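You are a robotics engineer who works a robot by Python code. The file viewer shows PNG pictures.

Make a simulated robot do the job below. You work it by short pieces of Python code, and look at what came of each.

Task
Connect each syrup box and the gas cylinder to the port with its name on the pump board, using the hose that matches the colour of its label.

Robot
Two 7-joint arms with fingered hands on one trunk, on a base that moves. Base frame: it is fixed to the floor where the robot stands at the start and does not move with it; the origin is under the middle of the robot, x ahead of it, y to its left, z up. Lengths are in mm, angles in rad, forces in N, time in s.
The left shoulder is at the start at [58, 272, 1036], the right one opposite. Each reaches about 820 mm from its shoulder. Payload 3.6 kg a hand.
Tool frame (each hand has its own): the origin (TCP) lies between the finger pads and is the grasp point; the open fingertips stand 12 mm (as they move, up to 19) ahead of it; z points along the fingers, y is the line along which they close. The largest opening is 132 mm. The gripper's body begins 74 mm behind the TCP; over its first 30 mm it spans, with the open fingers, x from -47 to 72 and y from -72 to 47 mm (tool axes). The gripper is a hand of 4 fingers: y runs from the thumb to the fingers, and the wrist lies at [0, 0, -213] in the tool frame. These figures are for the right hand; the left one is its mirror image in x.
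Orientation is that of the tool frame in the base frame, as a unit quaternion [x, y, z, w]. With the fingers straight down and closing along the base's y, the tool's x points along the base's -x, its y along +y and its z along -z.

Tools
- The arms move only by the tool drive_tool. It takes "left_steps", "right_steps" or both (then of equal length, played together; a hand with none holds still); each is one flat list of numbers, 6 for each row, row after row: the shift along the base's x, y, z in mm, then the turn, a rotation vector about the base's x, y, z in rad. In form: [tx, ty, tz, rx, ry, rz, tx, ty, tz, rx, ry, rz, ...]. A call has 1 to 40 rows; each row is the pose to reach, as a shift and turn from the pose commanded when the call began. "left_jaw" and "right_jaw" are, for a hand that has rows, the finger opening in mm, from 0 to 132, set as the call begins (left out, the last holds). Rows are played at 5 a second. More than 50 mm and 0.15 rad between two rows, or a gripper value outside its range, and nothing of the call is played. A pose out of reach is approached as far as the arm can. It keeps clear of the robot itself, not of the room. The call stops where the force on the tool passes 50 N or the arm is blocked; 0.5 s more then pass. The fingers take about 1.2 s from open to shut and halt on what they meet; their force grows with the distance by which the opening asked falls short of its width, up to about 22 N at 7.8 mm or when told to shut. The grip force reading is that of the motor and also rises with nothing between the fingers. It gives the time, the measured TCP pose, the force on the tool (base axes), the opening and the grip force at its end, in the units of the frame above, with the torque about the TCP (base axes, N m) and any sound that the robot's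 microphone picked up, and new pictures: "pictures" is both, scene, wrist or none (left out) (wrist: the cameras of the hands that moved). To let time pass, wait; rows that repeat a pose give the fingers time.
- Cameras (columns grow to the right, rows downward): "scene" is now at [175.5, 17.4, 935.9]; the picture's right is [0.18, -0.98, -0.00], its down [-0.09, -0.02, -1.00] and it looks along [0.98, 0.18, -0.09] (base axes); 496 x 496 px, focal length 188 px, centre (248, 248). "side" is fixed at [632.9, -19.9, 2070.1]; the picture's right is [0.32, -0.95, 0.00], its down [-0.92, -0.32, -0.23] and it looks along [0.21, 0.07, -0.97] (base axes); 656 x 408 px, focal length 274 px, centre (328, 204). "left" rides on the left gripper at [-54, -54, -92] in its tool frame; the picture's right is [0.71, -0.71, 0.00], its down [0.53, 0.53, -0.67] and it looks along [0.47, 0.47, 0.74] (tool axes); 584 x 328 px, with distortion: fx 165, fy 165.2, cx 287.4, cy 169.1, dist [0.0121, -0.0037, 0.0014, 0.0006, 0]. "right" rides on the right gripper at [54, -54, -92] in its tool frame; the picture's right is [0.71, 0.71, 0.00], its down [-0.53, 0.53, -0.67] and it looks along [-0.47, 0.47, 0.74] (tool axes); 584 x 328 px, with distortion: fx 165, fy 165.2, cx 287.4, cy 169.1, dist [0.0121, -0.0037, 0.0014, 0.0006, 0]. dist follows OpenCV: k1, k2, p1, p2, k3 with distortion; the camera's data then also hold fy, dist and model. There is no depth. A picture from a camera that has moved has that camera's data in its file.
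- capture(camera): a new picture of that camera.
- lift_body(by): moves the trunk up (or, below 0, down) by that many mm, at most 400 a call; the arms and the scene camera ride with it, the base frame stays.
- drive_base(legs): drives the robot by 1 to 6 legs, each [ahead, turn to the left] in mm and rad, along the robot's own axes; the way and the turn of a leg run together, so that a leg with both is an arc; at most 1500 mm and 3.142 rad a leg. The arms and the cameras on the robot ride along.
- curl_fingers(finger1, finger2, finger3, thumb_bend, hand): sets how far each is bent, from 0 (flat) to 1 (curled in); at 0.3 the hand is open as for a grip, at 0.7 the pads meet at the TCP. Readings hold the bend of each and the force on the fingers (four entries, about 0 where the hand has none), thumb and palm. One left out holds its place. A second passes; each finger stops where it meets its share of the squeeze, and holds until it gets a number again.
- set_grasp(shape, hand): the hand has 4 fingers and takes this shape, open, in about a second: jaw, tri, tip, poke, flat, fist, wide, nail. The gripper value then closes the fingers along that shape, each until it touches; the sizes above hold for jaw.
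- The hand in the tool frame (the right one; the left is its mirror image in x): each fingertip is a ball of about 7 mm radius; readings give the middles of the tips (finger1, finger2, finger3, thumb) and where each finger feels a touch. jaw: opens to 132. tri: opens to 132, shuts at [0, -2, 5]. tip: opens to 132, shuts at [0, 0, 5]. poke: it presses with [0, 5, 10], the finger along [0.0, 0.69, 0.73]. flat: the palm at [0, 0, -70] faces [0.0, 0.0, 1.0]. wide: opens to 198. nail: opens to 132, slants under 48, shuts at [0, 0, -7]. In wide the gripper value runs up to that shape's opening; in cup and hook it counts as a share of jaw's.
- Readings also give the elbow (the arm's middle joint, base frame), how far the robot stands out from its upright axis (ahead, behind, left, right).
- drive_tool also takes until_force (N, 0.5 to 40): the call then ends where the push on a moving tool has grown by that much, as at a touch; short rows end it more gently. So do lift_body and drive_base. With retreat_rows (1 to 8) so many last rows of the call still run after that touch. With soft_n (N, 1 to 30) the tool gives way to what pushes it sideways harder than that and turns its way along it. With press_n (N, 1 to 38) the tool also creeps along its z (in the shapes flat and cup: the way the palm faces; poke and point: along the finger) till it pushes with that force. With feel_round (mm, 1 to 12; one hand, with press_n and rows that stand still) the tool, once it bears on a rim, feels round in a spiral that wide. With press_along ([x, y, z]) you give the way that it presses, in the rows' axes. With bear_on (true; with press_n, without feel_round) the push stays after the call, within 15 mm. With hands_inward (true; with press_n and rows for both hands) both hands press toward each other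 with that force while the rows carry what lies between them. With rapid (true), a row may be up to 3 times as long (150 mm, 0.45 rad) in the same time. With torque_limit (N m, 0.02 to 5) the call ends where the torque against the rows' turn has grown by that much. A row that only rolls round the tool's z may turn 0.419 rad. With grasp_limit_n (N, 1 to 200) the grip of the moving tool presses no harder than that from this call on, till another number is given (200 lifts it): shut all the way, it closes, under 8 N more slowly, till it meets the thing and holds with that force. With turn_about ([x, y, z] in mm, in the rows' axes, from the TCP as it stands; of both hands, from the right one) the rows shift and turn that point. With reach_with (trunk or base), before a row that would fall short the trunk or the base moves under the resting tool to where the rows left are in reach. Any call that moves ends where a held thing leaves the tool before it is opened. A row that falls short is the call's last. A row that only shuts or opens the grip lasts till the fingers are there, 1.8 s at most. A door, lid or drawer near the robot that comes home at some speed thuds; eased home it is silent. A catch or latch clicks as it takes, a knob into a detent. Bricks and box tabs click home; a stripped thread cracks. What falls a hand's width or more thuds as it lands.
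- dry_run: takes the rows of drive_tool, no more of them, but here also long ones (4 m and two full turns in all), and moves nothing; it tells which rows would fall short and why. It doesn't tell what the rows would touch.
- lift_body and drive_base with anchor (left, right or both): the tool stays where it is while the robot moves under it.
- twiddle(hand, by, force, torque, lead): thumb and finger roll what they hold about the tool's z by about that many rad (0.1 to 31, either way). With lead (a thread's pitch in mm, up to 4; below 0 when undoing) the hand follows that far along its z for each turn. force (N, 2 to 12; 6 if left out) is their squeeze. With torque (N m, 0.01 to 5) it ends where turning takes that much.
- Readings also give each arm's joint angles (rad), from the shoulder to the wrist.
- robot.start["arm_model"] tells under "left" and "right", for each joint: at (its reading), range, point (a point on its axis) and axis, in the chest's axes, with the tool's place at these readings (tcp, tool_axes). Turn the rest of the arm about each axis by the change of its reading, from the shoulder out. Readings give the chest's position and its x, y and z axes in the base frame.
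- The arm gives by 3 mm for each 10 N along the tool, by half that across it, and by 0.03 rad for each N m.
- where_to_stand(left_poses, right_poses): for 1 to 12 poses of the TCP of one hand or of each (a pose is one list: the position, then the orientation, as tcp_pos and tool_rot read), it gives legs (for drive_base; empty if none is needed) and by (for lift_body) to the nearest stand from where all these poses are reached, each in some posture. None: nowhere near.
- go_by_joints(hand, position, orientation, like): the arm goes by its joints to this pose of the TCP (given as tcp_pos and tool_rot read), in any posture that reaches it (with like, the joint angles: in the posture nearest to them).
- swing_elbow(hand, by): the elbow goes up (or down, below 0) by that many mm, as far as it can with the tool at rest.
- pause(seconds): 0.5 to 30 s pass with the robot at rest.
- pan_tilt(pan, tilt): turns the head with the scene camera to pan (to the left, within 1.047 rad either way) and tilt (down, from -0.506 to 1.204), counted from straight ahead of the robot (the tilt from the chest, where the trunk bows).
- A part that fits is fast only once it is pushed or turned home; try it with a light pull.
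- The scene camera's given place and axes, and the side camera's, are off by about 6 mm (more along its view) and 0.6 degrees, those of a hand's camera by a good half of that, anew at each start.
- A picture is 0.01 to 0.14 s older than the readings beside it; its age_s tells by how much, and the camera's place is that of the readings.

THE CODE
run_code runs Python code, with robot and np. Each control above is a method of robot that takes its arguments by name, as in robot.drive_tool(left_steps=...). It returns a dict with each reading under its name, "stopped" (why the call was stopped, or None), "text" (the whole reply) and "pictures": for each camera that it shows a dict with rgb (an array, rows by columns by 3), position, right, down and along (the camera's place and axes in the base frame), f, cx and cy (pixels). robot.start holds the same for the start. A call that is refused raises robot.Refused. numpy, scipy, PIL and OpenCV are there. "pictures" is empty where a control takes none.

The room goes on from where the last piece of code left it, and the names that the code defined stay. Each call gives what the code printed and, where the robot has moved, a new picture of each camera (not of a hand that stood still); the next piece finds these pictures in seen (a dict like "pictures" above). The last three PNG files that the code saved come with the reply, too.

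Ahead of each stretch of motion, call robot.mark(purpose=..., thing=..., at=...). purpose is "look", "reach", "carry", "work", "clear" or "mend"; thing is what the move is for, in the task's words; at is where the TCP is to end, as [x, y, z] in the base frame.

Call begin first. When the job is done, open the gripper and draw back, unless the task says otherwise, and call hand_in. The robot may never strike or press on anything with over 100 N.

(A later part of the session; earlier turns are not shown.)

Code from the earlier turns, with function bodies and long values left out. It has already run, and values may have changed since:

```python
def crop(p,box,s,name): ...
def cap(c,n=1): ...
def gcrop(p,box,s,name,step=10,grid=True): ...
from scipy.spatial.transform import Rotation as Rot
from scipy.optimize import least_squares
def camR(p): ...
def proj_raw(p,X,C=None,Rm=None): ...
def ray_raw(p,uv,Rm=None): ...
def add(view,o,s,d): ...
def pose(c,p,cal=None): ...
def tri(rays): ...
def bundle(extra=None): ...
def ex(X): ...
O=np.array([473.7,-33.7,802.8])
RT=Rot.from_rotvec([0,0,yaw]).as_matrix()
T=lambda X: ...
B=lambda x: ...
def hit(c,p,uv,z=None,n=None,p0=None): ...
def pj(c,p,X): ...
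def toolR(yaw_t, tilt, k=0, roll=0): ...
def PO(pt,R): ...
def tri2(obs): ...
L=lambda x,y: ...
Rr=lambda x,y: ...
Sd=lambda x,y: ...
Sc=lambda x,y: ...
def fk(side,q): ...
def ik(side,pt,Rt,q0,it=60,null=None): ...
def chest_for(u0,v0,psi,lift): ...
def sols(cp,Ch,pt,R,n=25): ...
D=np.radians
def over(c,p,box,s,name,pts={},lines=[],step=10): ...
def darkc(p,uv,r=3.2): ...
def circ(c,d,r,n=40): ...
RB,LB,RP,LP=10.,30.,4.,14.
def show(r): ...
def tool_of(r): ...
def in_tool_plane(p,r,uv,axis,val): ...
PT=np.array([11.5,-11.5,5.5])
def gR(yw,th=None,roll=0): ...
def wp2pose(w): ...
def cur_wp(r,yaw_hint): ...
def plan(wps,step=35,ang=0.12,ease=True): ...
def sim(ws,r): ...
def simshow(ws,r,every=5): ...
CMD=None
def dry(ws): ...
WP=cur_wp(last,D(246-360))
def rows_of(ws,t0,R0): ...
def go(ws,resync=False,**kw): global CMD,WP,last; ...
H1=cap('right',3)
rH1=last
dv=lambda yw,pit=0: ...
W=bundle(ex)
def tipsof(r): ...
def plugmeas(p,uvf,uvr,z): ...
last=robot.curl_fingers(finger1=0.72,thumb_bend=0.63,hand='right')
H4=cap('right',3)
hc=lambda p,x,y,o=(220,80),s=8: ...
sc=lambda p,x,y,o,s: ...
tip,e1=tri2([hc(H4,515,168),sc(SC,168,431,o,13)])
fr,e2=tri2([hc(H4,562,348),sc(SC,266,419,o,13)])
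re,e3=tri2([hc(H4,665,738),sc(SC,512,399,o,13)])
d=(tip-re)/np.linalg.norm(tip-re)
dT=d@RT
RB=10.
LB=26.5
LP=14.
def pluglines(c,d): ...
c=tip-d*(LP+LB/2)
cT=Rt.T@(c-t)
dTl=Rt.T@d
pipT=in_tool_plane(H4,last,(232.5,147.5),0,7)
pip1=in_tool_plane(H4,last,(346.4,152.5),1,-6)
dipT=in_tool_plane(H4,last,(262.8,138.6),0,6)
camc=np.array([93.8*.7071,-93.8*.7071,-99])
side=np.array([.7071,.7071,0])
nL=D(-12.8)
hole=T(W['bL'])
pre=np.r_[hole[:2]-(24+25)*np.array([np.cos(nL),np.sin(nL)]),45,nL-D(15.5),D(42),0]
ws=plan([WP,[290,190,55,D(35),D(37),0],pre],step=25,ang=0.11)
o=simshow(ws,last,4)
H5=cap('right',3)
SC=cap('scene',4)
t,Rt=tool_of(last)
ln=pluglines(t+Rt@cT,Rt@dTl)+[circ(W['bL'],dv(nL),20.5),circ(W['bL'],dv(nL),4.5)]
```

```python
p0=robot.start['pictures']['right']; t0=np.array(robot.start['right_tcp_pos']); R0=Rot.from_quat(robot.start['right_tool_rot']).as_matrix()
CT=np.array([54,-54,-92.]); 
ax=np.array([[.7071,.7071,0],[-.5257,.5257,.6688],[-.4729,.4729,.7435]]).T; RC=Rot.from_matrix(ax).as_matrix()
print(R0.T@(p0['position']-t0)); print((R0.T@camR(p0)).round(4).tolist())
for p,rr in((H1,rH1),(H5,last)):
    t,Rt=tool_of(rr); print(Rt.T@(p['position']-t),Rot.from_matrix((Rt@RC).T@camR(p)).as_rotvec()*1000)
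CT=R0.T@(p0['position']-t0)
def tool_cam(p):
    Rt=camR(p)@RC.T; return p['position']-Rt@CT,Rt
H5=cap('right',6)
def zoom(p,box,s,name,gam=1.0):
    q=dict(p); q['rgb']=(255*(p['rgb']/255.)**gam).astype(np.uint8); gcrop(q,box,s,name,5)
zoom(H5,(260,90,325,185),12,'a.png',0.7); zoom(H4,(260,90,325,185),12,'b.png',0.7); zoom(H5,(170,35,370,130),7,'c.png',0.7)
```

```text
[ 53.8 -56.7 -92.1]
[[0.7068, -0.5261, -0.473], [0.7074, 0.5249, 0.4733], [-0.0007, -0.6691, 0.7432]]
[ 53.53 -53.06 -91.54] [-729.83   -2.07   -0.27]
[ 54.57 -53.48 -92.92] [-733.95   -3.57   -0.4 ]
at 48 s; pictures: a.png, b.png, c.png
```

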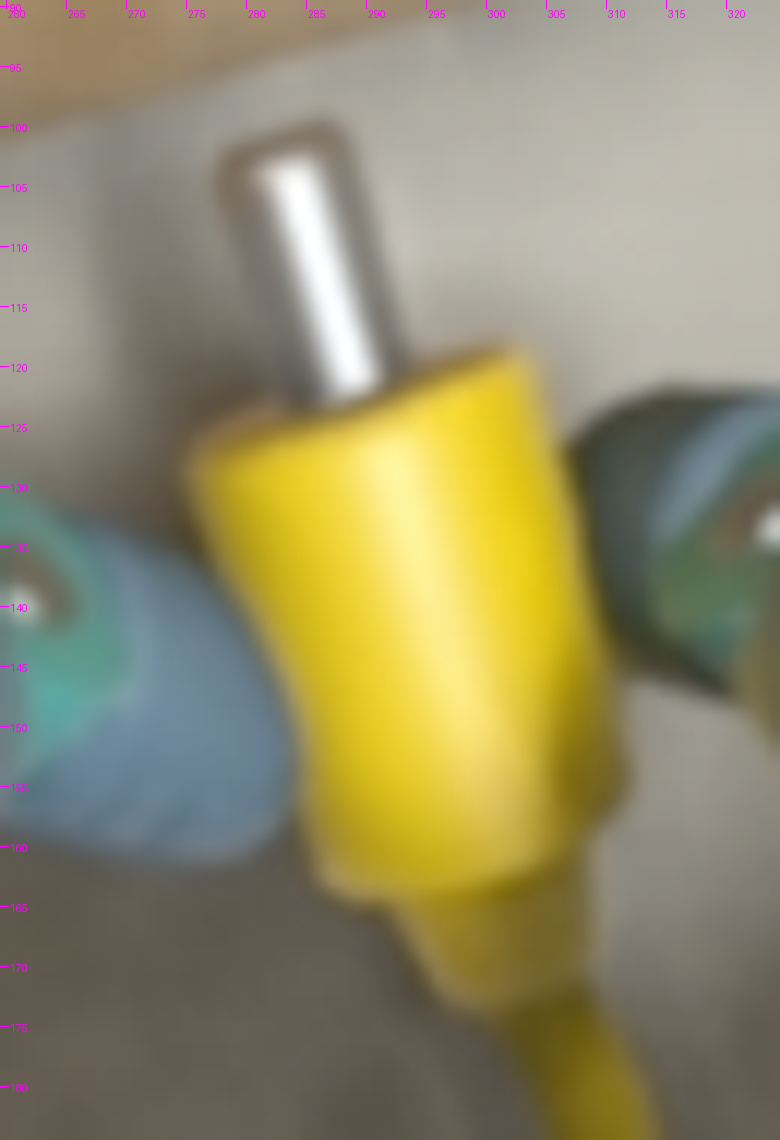

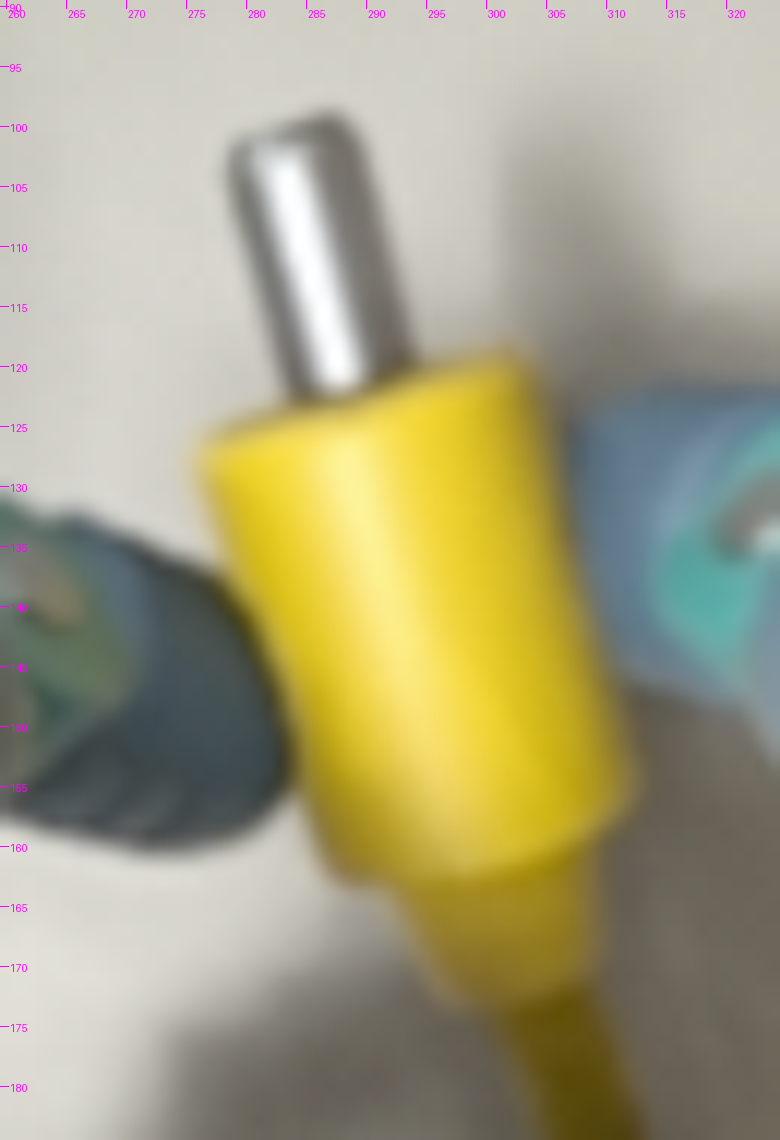

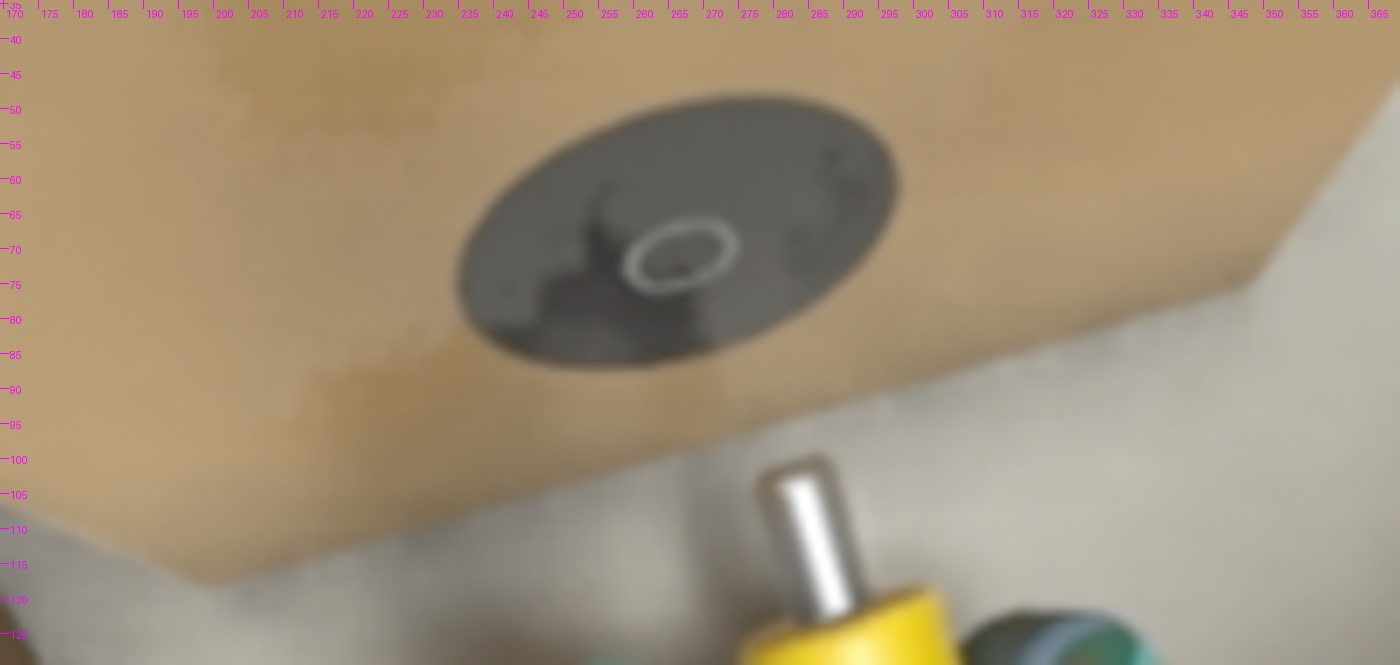

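```python
RC=Rot.from_matrix(np.array([[.7071,.7071,0],[-.5257,.5257,-.6688],[-.4729,.4729,.7435]]).T).as_matrix(); CT=np.array([54,-54,-92.])
tc,Rtc=tool_cam(H4); tipT=Rtc.T@(tip-tc); dTl=Rtc.T@d
tc,Rtc=tool_cam(H5); print('tcp from cam',T(tc),'reading',T(last['right_tcp_pos']),'cmd',T(CMD[0]))
tp=tc+Rtc@tipT; C,Rm=pose('right',H5); dist=np.linalg.norm(tp-C)
tp=C+ray_raw(H5,(260+282/12,90+135/12),Rm)*dist
dd=(Rtc@dTl)@RT
print('tip',T(tp),'yaw',np.degrees(np.arctan2(dd[1],dd[0])),'pitch',np.degrees(np.arcsin(dd[2])))
huv=(170+681/7,35+256/7)
print('hole on z',T(hit('right',H5,huv,z=W['bL'][2])),'prior',T(W['bL']))
bl=hit('right',H5,(170+208/7,35+590/7),z=O[2]-2); br=hit('right',H5,(170+1252/7,35+286/7),z=O[2]-2); print('corners',T(bl),T(br),np.linalg.norm(bl-br),np.degrees(np.arctan2(*(T(bl)-T(br))[:2])))
def discfit(p,X0,nyaw,R=20.5):
    # edge points of the dark disc
    g=p['rgb'][...,0].astype(float); from scipy.ndimage import map_coordinates as mc
    c0=pj('right',p,X0)[0]; pts=[]
    for e in pj('right',p,circ(X0,dv(nyaw),R,48)[:-1]):
        ss=np.linspace(0.7,1.35,80); P_=c0+np.outer(ss,e-c0); v=mc(g,[P_[:,1]-.5,P_[:,0]-.5],order=1)
        gr=np.gradient(v); i=np.argmax(gr); lo,hi=v[max(i-12,0)],v[min(i+12,79)]
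        if hi-lo<20: continue
        j=np.where(v[max(i-12,0):]>(lo+hi)/2)[0][0]+max(i-12,0); pts.append(P_[j]-(P_[j]-P_[j-1])*(v[j]-(lo+hi)/2)/(v[j]-v[j-1]+1e-9))
    return np.array(pts)
def disc_solve(p,pts,X0,nyaw,R=None):
    n=dv(nyaw)
    def f(x):
        X=x[:3]; RR=x[3]; r=[np.linalg.norm(hit('right',p,u,n=n,p0=X)-X)-RR for u in pts]
        return np.r_[np.array(r)/0.3,(X[2]-X0[2])/0.05 if R is None else (RR-R)/0.02]
    s=least_squares(f,np.r_[X0,20.5],loss='soft_l1'); return s.x,np.std(s.fun)
X0=hit('right',H5,huv,z=W['bL'][2]); pts=discfit(H5,X0,nL); x,e=disc_solve(H5,pts,X0,nL); print(T(x[:3]),x[3],e,len(pts))
```

```text
tcp from cam [318.78 101.29  39.24] reading [319.6  101.29  38.5 ] cmd [319.11 102.09  39.04]
tip [355.33  87.62  54.21] yaw -12.366826383834587 pitch 16.706819311793527
hole on z [380.16  86.79  46.17] prior [381.07  83.6   46.17]
corners [396.83 159.47  -2.  ] [364.03  13.9   -2.  ] 149.21821265384102 12.69871915105479
[380.04  86.77  46.17] 21.32745143632461 0.5324705410723164 47
at 48 s; pictures: none, as the robot has not moved
```

```python
HOLE=x[:3].copy(); tipT=Rtc.T@(tp-tc); OFF=CMD[0]-tc   # commanded minus seen
def wp_for_tip(Xtip,yw,th,roll=0):
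    R=gR(yw,th,roll); tcp=Xtip-R.apply(tipT)+OFF
    return np.r_[T(tcp+R.apply(PT)),yw,th,roll]
n=dv(nL); hy=D(-28.7)
w1=wp_for_tip(HOLE-4*n-[0,0,0.7],hy,D(31)); print(w1[:3],WP[:3])
robot.mark(purpose='work',thing='push the yellow plug into the LEMON box',at=list(HOLE))
go(plan([WP,w1],step=8,ang=0.05),until_force=3)
H6=cap('right',4); tc6,R6=tool_cam(H6)
ln=pluglines(tc6+R6@(tipT-dTl*(LP+LB/2)),R6@dTl)+[circ(HOLE,n,21.2),circ(HOLE,n,4.5)]
over('right',H6,(230,60,350,190),8,'a.png',{},ln)
```

```text
[353.24  95.13  39.45] [333.29  94.46  45.  ]
stopped None | t 49.7
 tcp(T) [338.33 102.32  36.8 ] F(T) [-0.27 -0.43  0.1 ] tq(T) [0.02 0.02 0.01] elbow(T) [ 159. -110.  314.]
 q [ 1.29  0.98 -1.46  1.71 -2.18  1.45  1.2 ] w 14.0 gf 4.8 fingers bend [0.58, 0.76, 0.77, 0.64] ff [4.9, 0.1, 0.0, 0.0, 5.3, 0.0]
 tips [[23.5, 0.3, 10.3], [0.2, 19.9, -27.3], [-19.4, -0.7, -27.3], [-0.1, -14.2, -0.1]]
 >> right_touch: [[19.7, -2.6, 8.0], -, -, [4.3, -10.8, 3.6]]
 >> right joints allow a turn about the tool's z of: [2.269, -4.363]
 pinch [353.03  94.23  40.46] ypr deg [-28.84  30.99  -0.11]
at 50 s; pictures: scene, right, side, a.png
```

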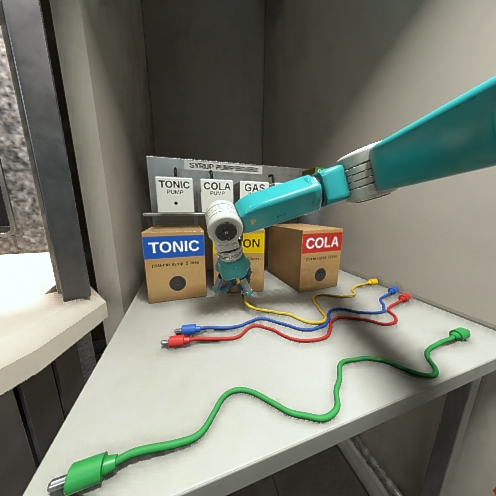

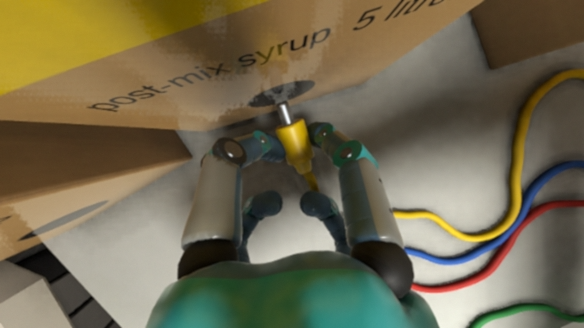

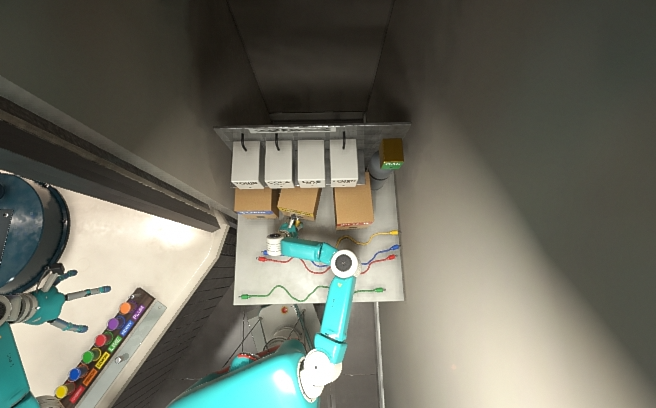

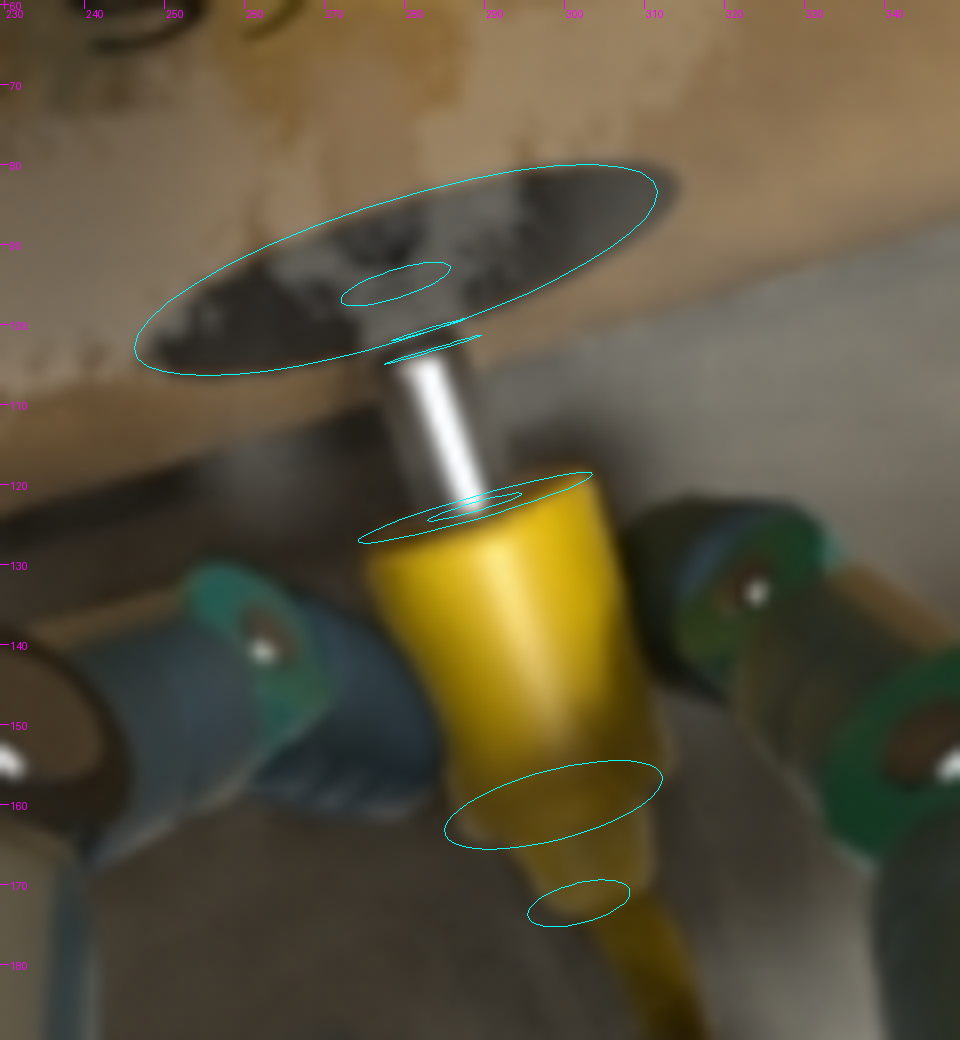

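```python
H6=cap('right',10)
zoom(H6,(255,80,325,185),11,'a.png',0.5)
SD=cap('side',6); gcrop(SD,(270,205,320,255),18,'b.png',5)
SC=cap('scene',6); zoom(SC,(205,265,275,325),14,'c.png',0.7)
```

```text
at 50 s; pictures: a.png, b.png, c.png
```

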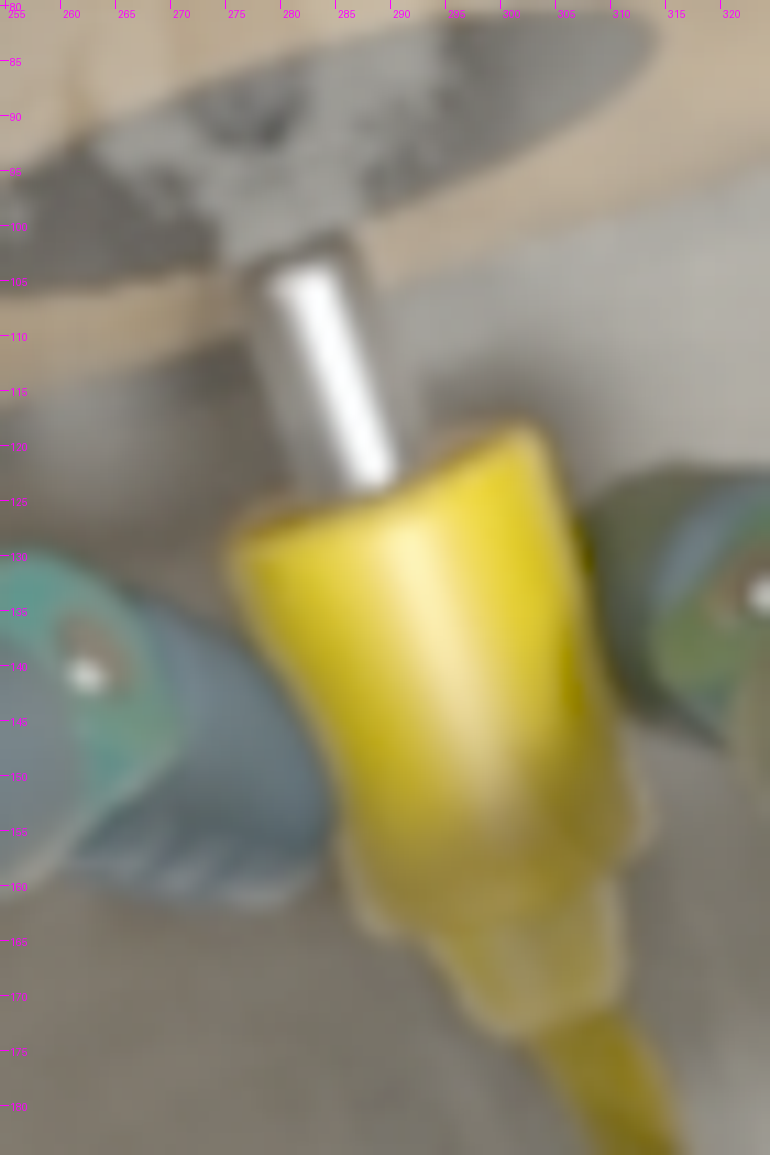

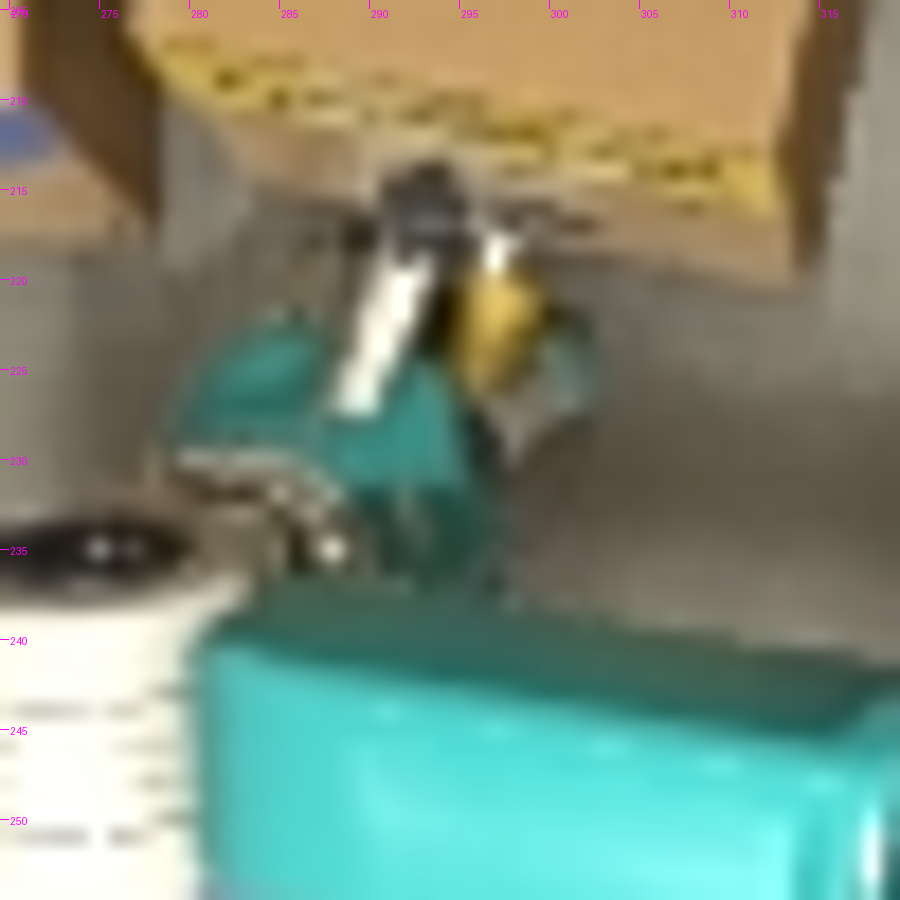

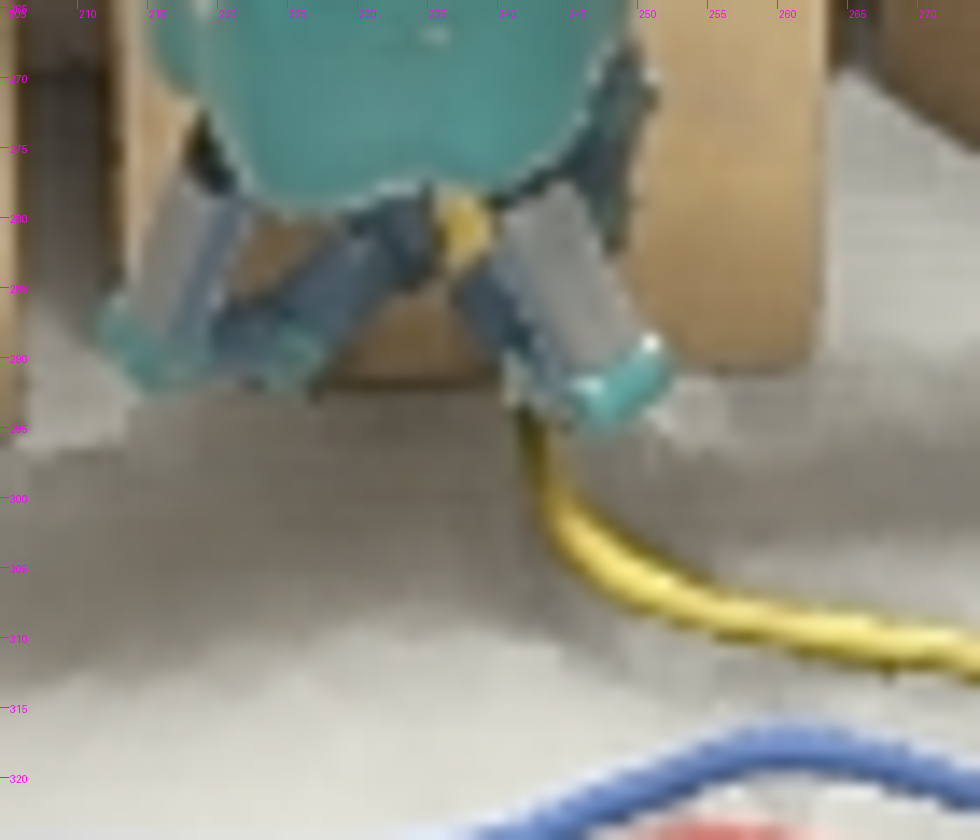

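```python
from scipy.ndimage import map_coordinates as mc
def rimfit(p,c0,d0,chan,verbose=True):
    # top half of the front rim: returns extra nose-up angle (about the plug's lateral axis) and axial shift
    C,Rm=pose('right',p); up=C-c0; up-=d0*(up@d0); up/=np.linalg.norm(up); lat=np.cross(up,d0)
    g=chan(p['rgb'].astype(float)); ys=np.linspace(-8,8,17); es=[]
    for y in ys:
        b=c0+lat*y+up*np.sqrt(RB**2-y*y); ss=np.linspace(LB/2-5,LB/2+4,91)
        uv=pj('right',p,b+np.outer(ss,d0)); v=mc(g,[uv[:,1]-.5,uv[:,0]-.5],order=3)
        gr=-np.gradient(v); i=np.argmax(gr); w=np.clip(gr-gr[i]*0.5,0,None); w[:max(i-15,0)]=0; w[i+15:]=0; es.append((w*ss).sum()/w.sum())
    A=np.c_[np.ones(17),ys,np.sqrt(RB**2-ys**2)]; k=np.linalg.lstsq(A,es,rcond=None)[0]
    if verbose: print(np.round(es,1),'axial %.2f yaw %.1f pitch %.1f'%(k[0]-LB/2,-np.degrees(k[1]),-np.degrees(k[2])))
    return k
ych=lambda a:(a[...,0]+a[...,1])/2-a[...,2]
for p in(H4,H5,H6):
    tc_,R_=tool_cam(p); rimfit(p,tc_+R_@(tipT-dTl*(LP+LB/2)),R_@dTl,ych)
pts=discfit(H6,HOLE,nL); x6,e=disc_solve(H6,pts,HOLE,nL); print('disc',T(x6[:3]),x6[3],e,len(pts)); x6r,e=disc_solve(H6,pts,HOLE,nL,R=21.3); print(T(x6r[:3]),e)
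print('tip (no slip)',T(tc6+R6@tipT),'tcp cam',T(tc6),'cmd',T(CMD[0]))
```

```text
[13.9 13.9 13.9 13.9 14.  14.  14.  14.  14.1 14.1 14.1 14.1 14.  13.9 13.8 13.8 13.7] axial 0.03 yaw 0.3 pitch -4.5
[13.7 13.7 13.6 13.6 13.6 13.6 13.6 13.5 13.5 13.4 13.3 13.3 13.2 13.1 13.1 13.1 13.2] axial 0.13 yaw 2.4 pitch -0.2
[13.8 13.7 13.5 13.3 13.2 13.1 13.1 13.  12.9 12.8 12.7 12.6 12.5 12.4 12.4 12.5 12.6] axial 0.37 yaw 4.8 pitch 4.4
disc [379.45  85.79  46.17] 21.509429881867888 2.5108067310561197 44
[379.19  85.88  47.36] 2.4844146724721923
tip (no slip) [375.61  86.25  47.41] tcp cam [337.67 100.93  37.88] cmd [338.53 103.19  35.78]
at 50 s; pictures: none, as the robot has not moved
```

```python
nT=np.r_[np.cos(nL),np.sin(nL),0,0,0,0]; zT=np.r_[0,0,1.,0,0,0]; lT=np.r_[-np.sin(nL),np.cos(nL),0,0,0,0]
w0=WP.copy(); w1=w0-3.8*zT+1.5*nT-0.3*lT
go([w0-2*zT+0.5*nT,w1]+[w1+k*nT+0.15*k*zT for k in(1,2,3,4,5,6,7)],until_force=2.5)
H7=cap('right',8); zoom(H7,(245,80,335,185),10,'a.png',0.55)
tc_,R_=tool_cam(H7); print('tcp cam',T(tc_)); rimfit(H7,tc_+R_@(tipT-dTl*(LP+LB/2)),R_@dTl,ych)
```

```text
stopped stopped in row 6 (right hand): the force on the tool changed by as much as was asked; the commanded pose now lies on the row's line, as far along as the tool got | t 51.5
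 tcp(T) [342.24 101.93  30.9 ] F(T) [-1.72  0.53 -0.6 ] tq(T) [-0.02  0.02 -0.02] elbow(T) [ 158. -105.  306.]
 q [ 1.29  0.98 -1.46  1.69 -2.19  1.44  1.19] w 13.7 gf 5.5 fingers bend [0.58, 0.76, 0.77, 0.64] ff [5.3, 0.0, 0.1, 0.0, 5.7, 0.1]
 tips [[23.5, 0.3, 10.3], [0.2, 19.9, -27.3], [-19.4, -0.7, -27.3], [-1.0, -12.2, 0.2]]
 >> right_touch: [[20.0, -1.3, 8.6], -, -, [3.8, -10.6, 2.4]]
 >> right joints allow a turn about the tool's z of: [2.269, -4.363]
 >> stopped in row 6 (right hand): the force on the tool changed by as much as was asked; the commanded pose now lies on the row's line, as far along as the tool got
 pinch [356.98  93.92  34.57] ypr deg [-28.56  31.03  -0.07]
tcp cam [339.44  99.53  31.88]
[13.2 13.1 12.9 12.6 12.5 12.4 12.4 12.3 12.2 12.1 12.  11.9 11.8 11.7 11.7 11.7 11.7] axial -0.43 yaw 5.4 pitch 3.9
at 51 s; pictures: scene, right, side, a.png
```

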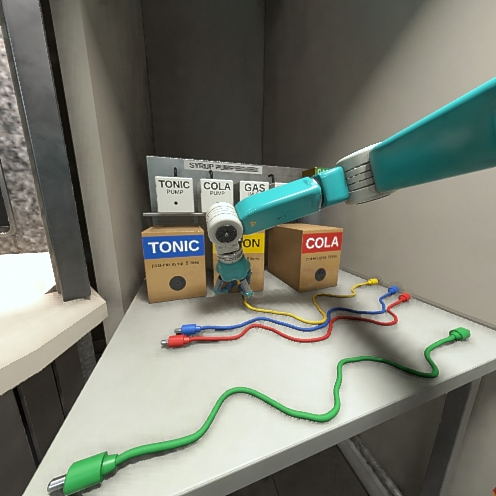

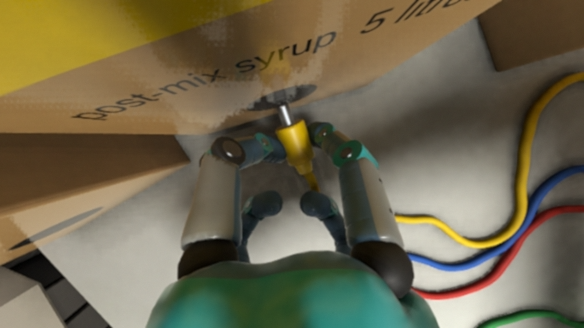

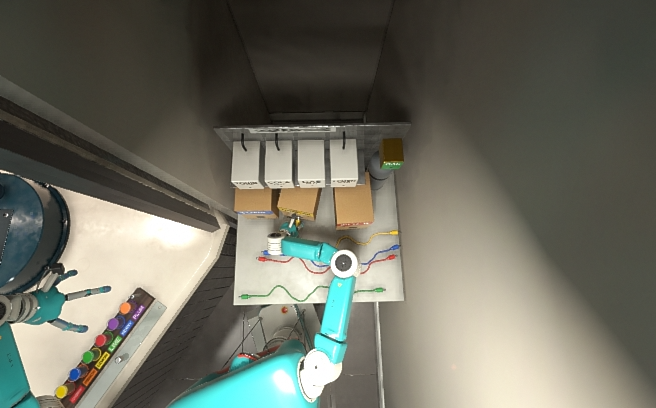

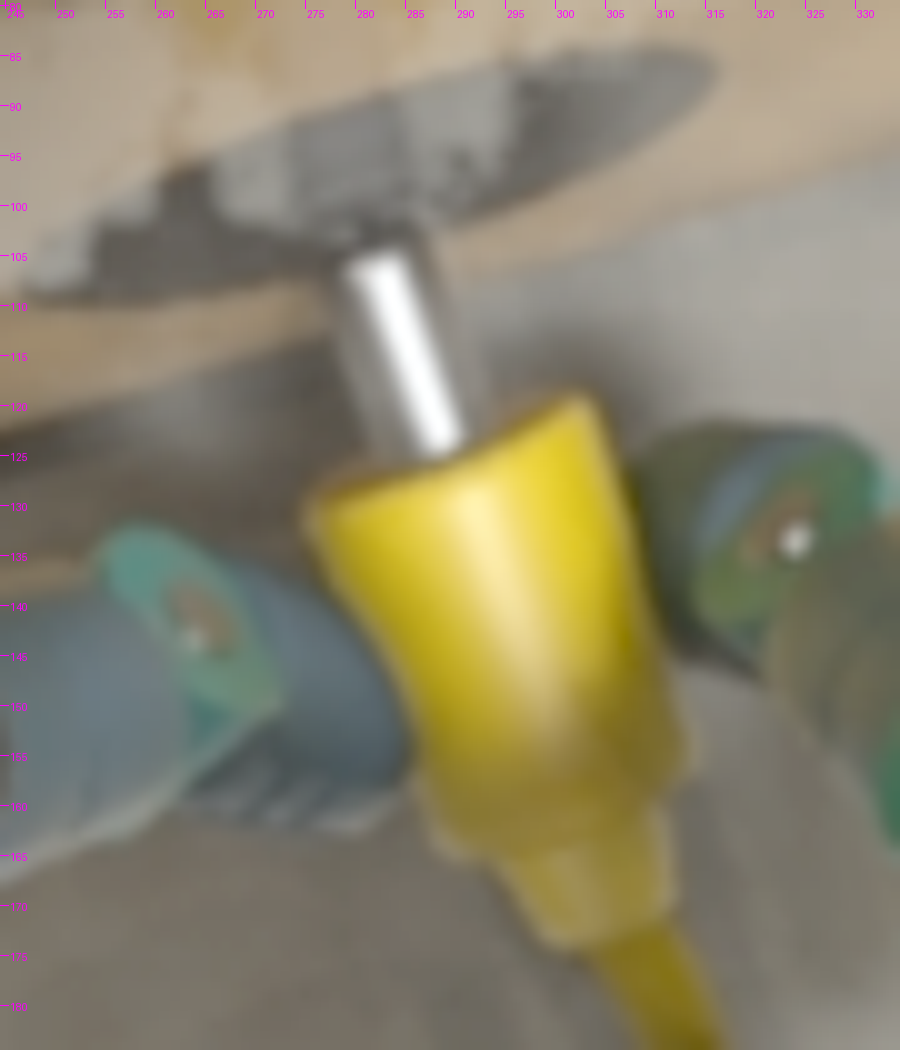

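```python
pts=np.array([(22,287),(100,305),(200,294),(300,277),(450,235),(550,195),(650,140),(718,75),(680,45),(600,47),(500,65),(400,92),(300,122),(200,160),(100,215)])/10+[245,80]
x7,e=disc_solve(H7,pts,HOLE,nL,R=21.3); print('hole',T(x7[:3]),e, pj('right',H7,x7[:3]))
for uv in[(282.3,101.5),(282.5,102.3),(282.7,103.0)]: print(uv,(hit('right',H7,uv,n=n,p0=x7[:3])-x7[:3])@RT)
tc_,R_=tool_cam(H7); print('tip no slip - hole',(tc_+R_@tipT-x7[:3])@RT)
pts=np.array([(152,345),(210,375),(300,362),(450,318),(550,278),(630,235),(680,188),(650,165),(580,163),(500,178),(400,205),(300,240),(200,297)])/8+[230,60]
x6,e=disc_solve(H6,pts,HOLE,nL,R=21.3); print('hole in H6',T(x6[:3]),e)
over('right',H7,(240,80,325,125),16,'a.png',{},[circ(x7[:3],n,21.3),circ(x7[:3],n,5.2)])
```

```text
hole [378.46  84.71  42.3 ] 1.9528449482624308 [[282.85  99.25]]
(282.3, 101.5) [ 0.12  0.53 -5.99]
(282.5, 102.3) [ 0.11  0.48 -8.67]
(282.7, 103.0) [  0.09   0.41 -11.16]
tip no slip - hole [-1.06  0.15 -0.89]
hole in H6 [380.87  85.17  40.96] 3.4957606660522544
at 51 s; pictures: a.png
```

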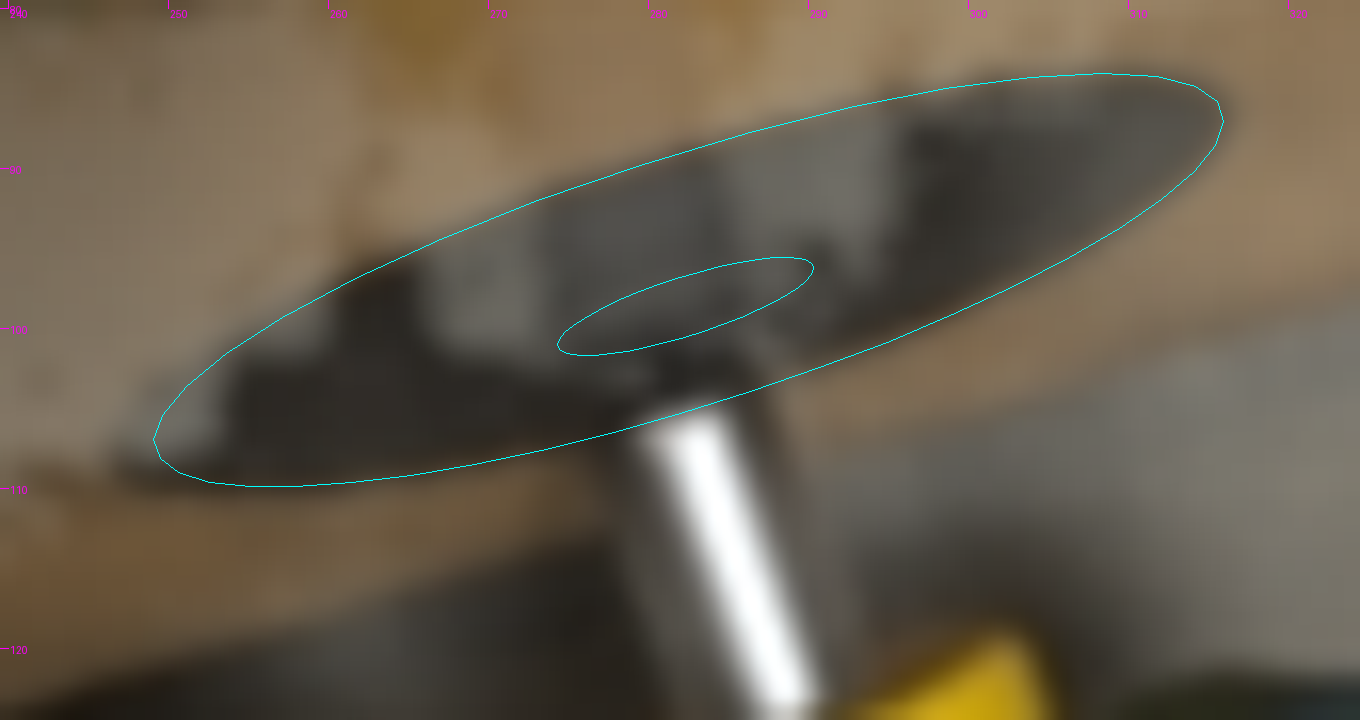

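```python
def rel(rows,**kw):
    # rows: list of 6-vectors: shift (table axes, mm), rotation vector (table axes)
    global last,CMD,WP
    rr=[float(x) for r_ in rows for x in np.r_[RT@np.array(r_[:3],float),RT@np.array(r_[3:] if len(r_)>3 else [0,0,0],float)]]
    last=robot.drive_tool(right_steps=rr,**kw); CMD=None; WP=cur_wp(last,WP[3]); show(last); print(' pinch',WP[:3],'ypr',np.degrees(WP[3:])); return last
rel([[0,0,k*0.75] for k in range(1,9)]+[[0,0,6]],press_n=3,press_along=[float(a) for a in n])
H8=cap('right',8); zoom(H8,(245,80,335,185),10,'a.png',0.55)
tc_,R_=tool_cam(H8); print('tcp cam',T(tc_)); rimfit(H8,tc_+R_@(tipT-dTl*(LP+LB/2)),R_@dTl,ych)
```

```text
stopped None | t 53.4
 tcp(T) [340.96 100.49  37.9 ] F(T) [-1.34  0.71 -0.5 ] tq(T) [ 0.01 -0.01  0.  ] elbow(T) [ 157. -105.  311.]
 q [ 1.29  0.98 -1.46  1.7  -2.18  1.45  1.19] w 13.7 gf 6.3 fingers bend [0.58, 0.76, 0.77, 0.64] ff [5.6, 0.0, 0.0, 0.1, 6.7, 0.0]
 tips [[23.8, -0.4, 9.3], [0.2, 19.9, -27.3], [-19.4, -0.7, -27.3], [-1.0, -12.2, 0.2]]
 >> right_touch: [[20.1, -1.3, 8.8], -, -, [4.3, -10.7, 2.8]]
 >> right joints allow a turn about the tool's z of: [2.443, -4.363]
 pinch [355.69  92.47  41.57] ypr [-28.56  31.03  -0.07]
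tcp cam [341.13  99.37  38.58]
[13.1 13.2 13.2 13.1 13.  12.9 12.7 12.6 12.5 12.4 12.2 12.  11.9 11.7 11.6 11.5 11.3] axial -1.31 yaw 7.3 pitch -3.2
at 53 s; pictures: scene, right, side, a.png
```

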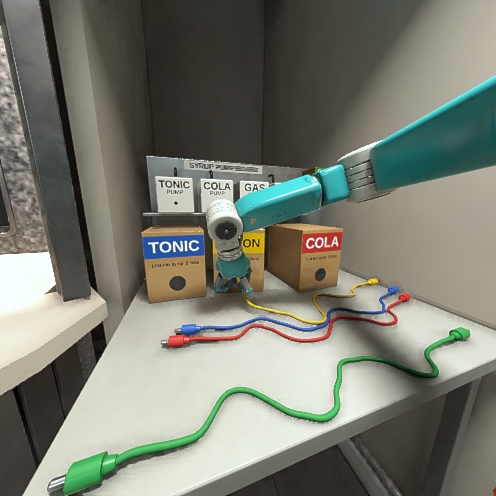

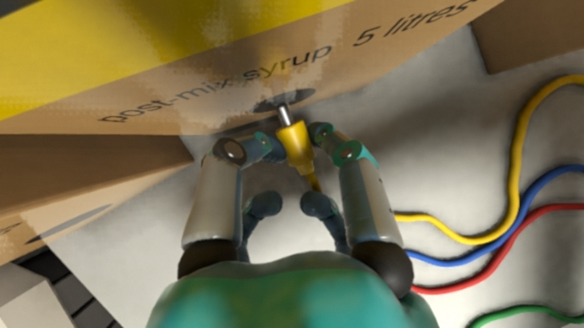

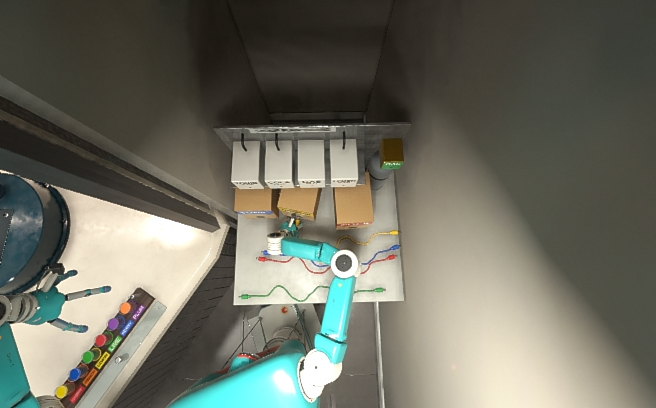

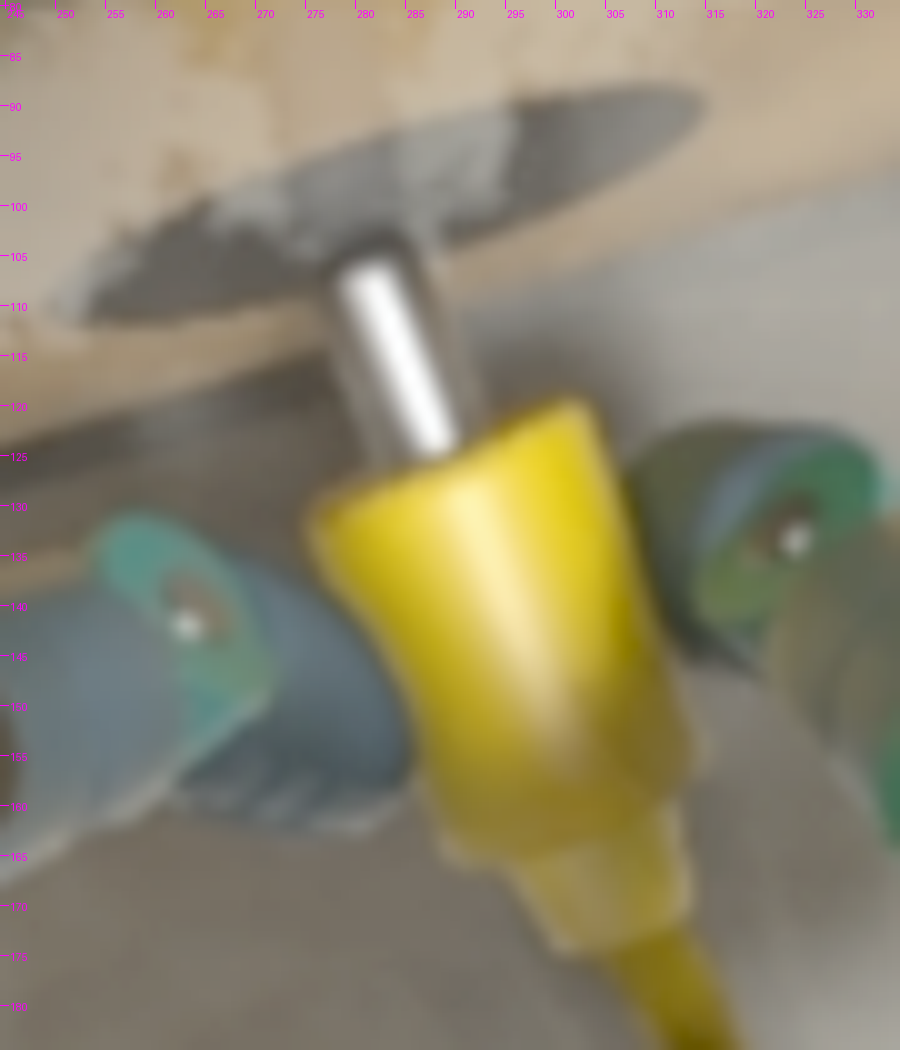

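```python
tc_,R_=tool_cam(H8); tipoff=R_@tipT
N=10
rel([[0,0,3*k/N,0,0,-0.11*k/N] for k in range(1,N+1)]+[[0,0,3,0,0,-0.11]],press_n=4,press_along=[float(a) for a in n],turn_about=[float(a) for a in tipoff])
H9=cap('right',8); zoom(H9,(245,80,335,185),10,'a.png',0.55)
tc_,R_=tool_cam(H9); print('tcp cam',T(tc_)); rimfit(H9,tc_+R_@(tipT-dTl*(LP+LB/2)),R_@dTl,ych)
```

```text
stopped None | t 56.0
 tcp(T) [346.27 103.85  40.2 ] F(T) [-2.32 -0.2  -0.9 ] tq(T) [ 0.04 -0.   -0.05] elbow(T) [161. -95. 310.]
 q [ 1.31  0.94 -1.44  1.62 -2.15  1.5   1.24] w 13.8 gf 5.6 fingers bend [0.58, 0.76, 0.77, 0.64] ff [6.1, 0.1, 0.1, 0.0, 5.1, 0.1]
 tips [[23.8, -0.4, 9.3], [0.2, 19.9, -27.3], [-19.4, -0.7, -27.3], [-0.4, -11.9, -0.5]]
 >> right_touch: [[20.6, -1.9, 9.7], -, -, [3.8, -9.8, 2.5]]
 >> right joints allow a turn about the tool's z of: [2.269, -4.363]
 pinch [360.02  94.22  43.77] ypr [-35.05  30.69  -0.28]
tcp cam [346.39 102.92  41.65]
[12.8 12.8 12.7 12.6 12.5 12.4 12.3 12.2 12.  11.9 11.8 11.7 11.6 11.5 11.4 11.3 11.2] axial -1.22 yaw 6.1 pitch -0.0
at 56 s; pictures: scene, right, side, a.png
```

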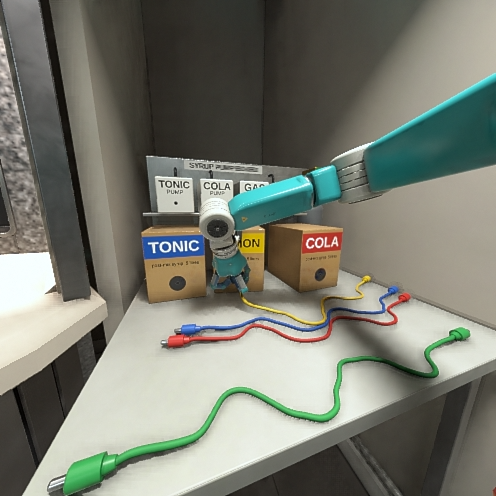

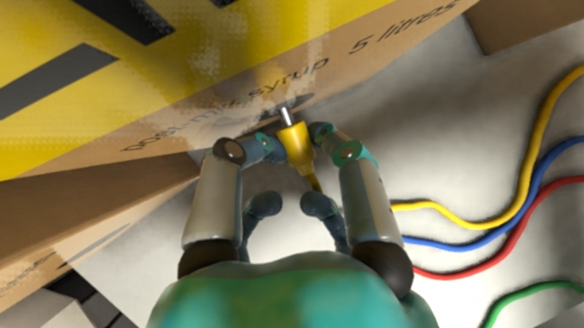

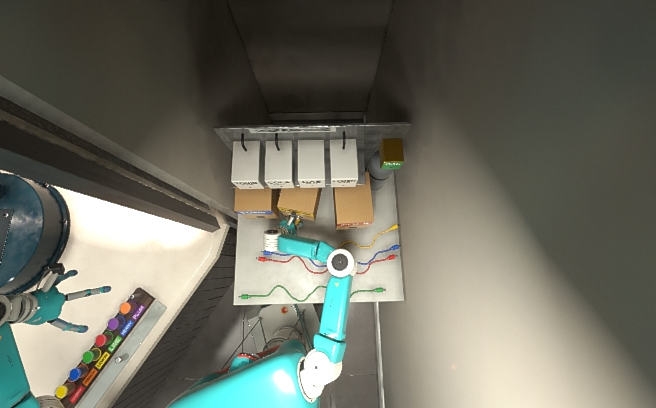

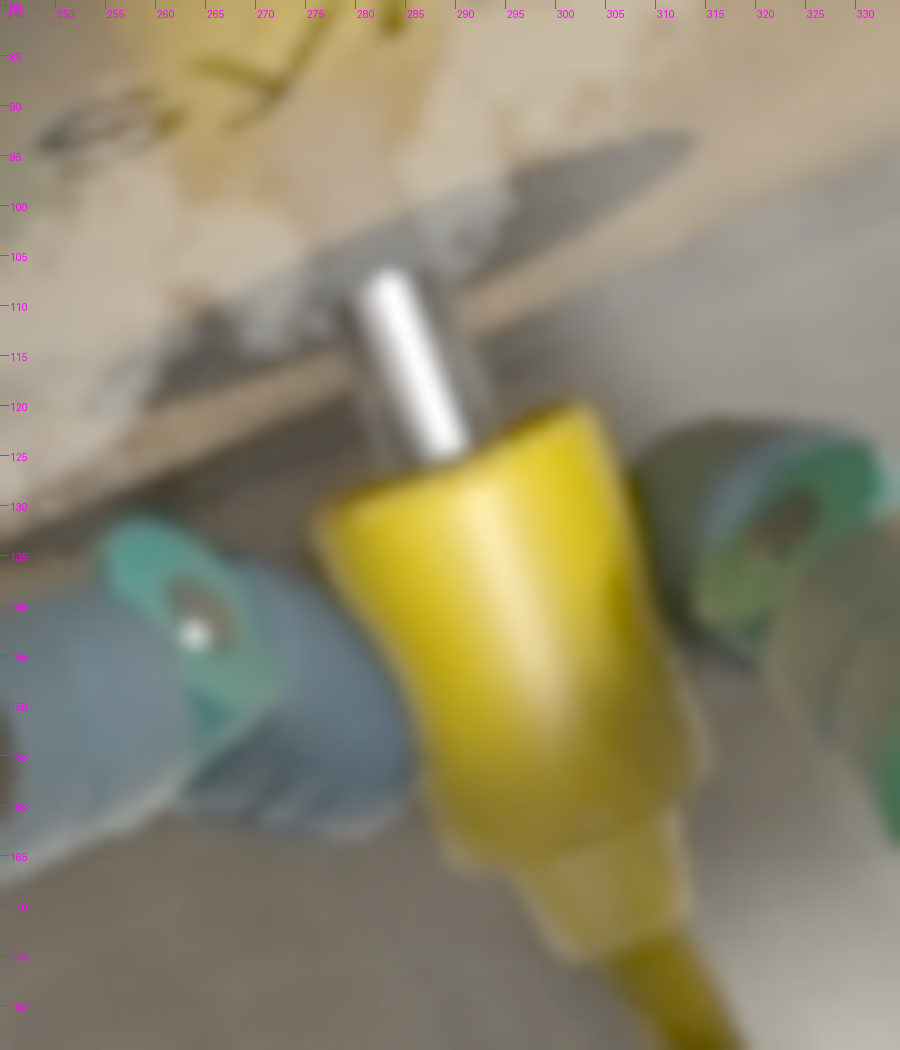

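```python
SC=cap('scene',8)
def slipmodel(p,pitch,yawd,axial):
    tc_,R_=tool_cam(p); c0=tc_+R_@(tipT-dTl*(LP+LB/2)); d0=R_@dTl
    lat=np.cross([0,0,1.],d0); lat/=np.linalg.norm(lat); piv=c0-3*d0
    Q=Rot.from_rotvec(-lat*D(pitch))*Rot.from_rotvec([0,0,D(yawd)]); d1=Q.apply(d0); return piv+(3+axial)*d1,d1
c9,d9=slipmodel(H9,4.5,6,-1.2); print('centre',T(c9),'tip',T(c9+d9*(LP+LB/2)),'pitch',np.degrees(np.arcsin(d9[2])))
q=dict(SC); q['rgb']=(255*(SC['rgb']/255.)**0.6).astype(np.uint8)
over('scene',q,(215,262,260,305),22,'b.png',tipsof(last),pluglines(c9,d9)+[circ(W['bL'],n,21.3)],5)
gcrop(q,(215,262,260,305),22,'c.png',5)
q=dict(H9); q['rgb']=(255*(H9['rgb']/255.)**0.6).astype(np.uint8)
over('right',q,(245,80,335,185),10,'a.png',{},pluglines(c9,d9)+[circ(HOLE,n,21.3),circ(HOLE,n,4.5)],5)
```

```text
centre [356.07  93.72  46.77] tip [381.86  87.6   53.06] pitch 13.354531853151311
at 56 s; pictures: b.png, c.png, a.png
```

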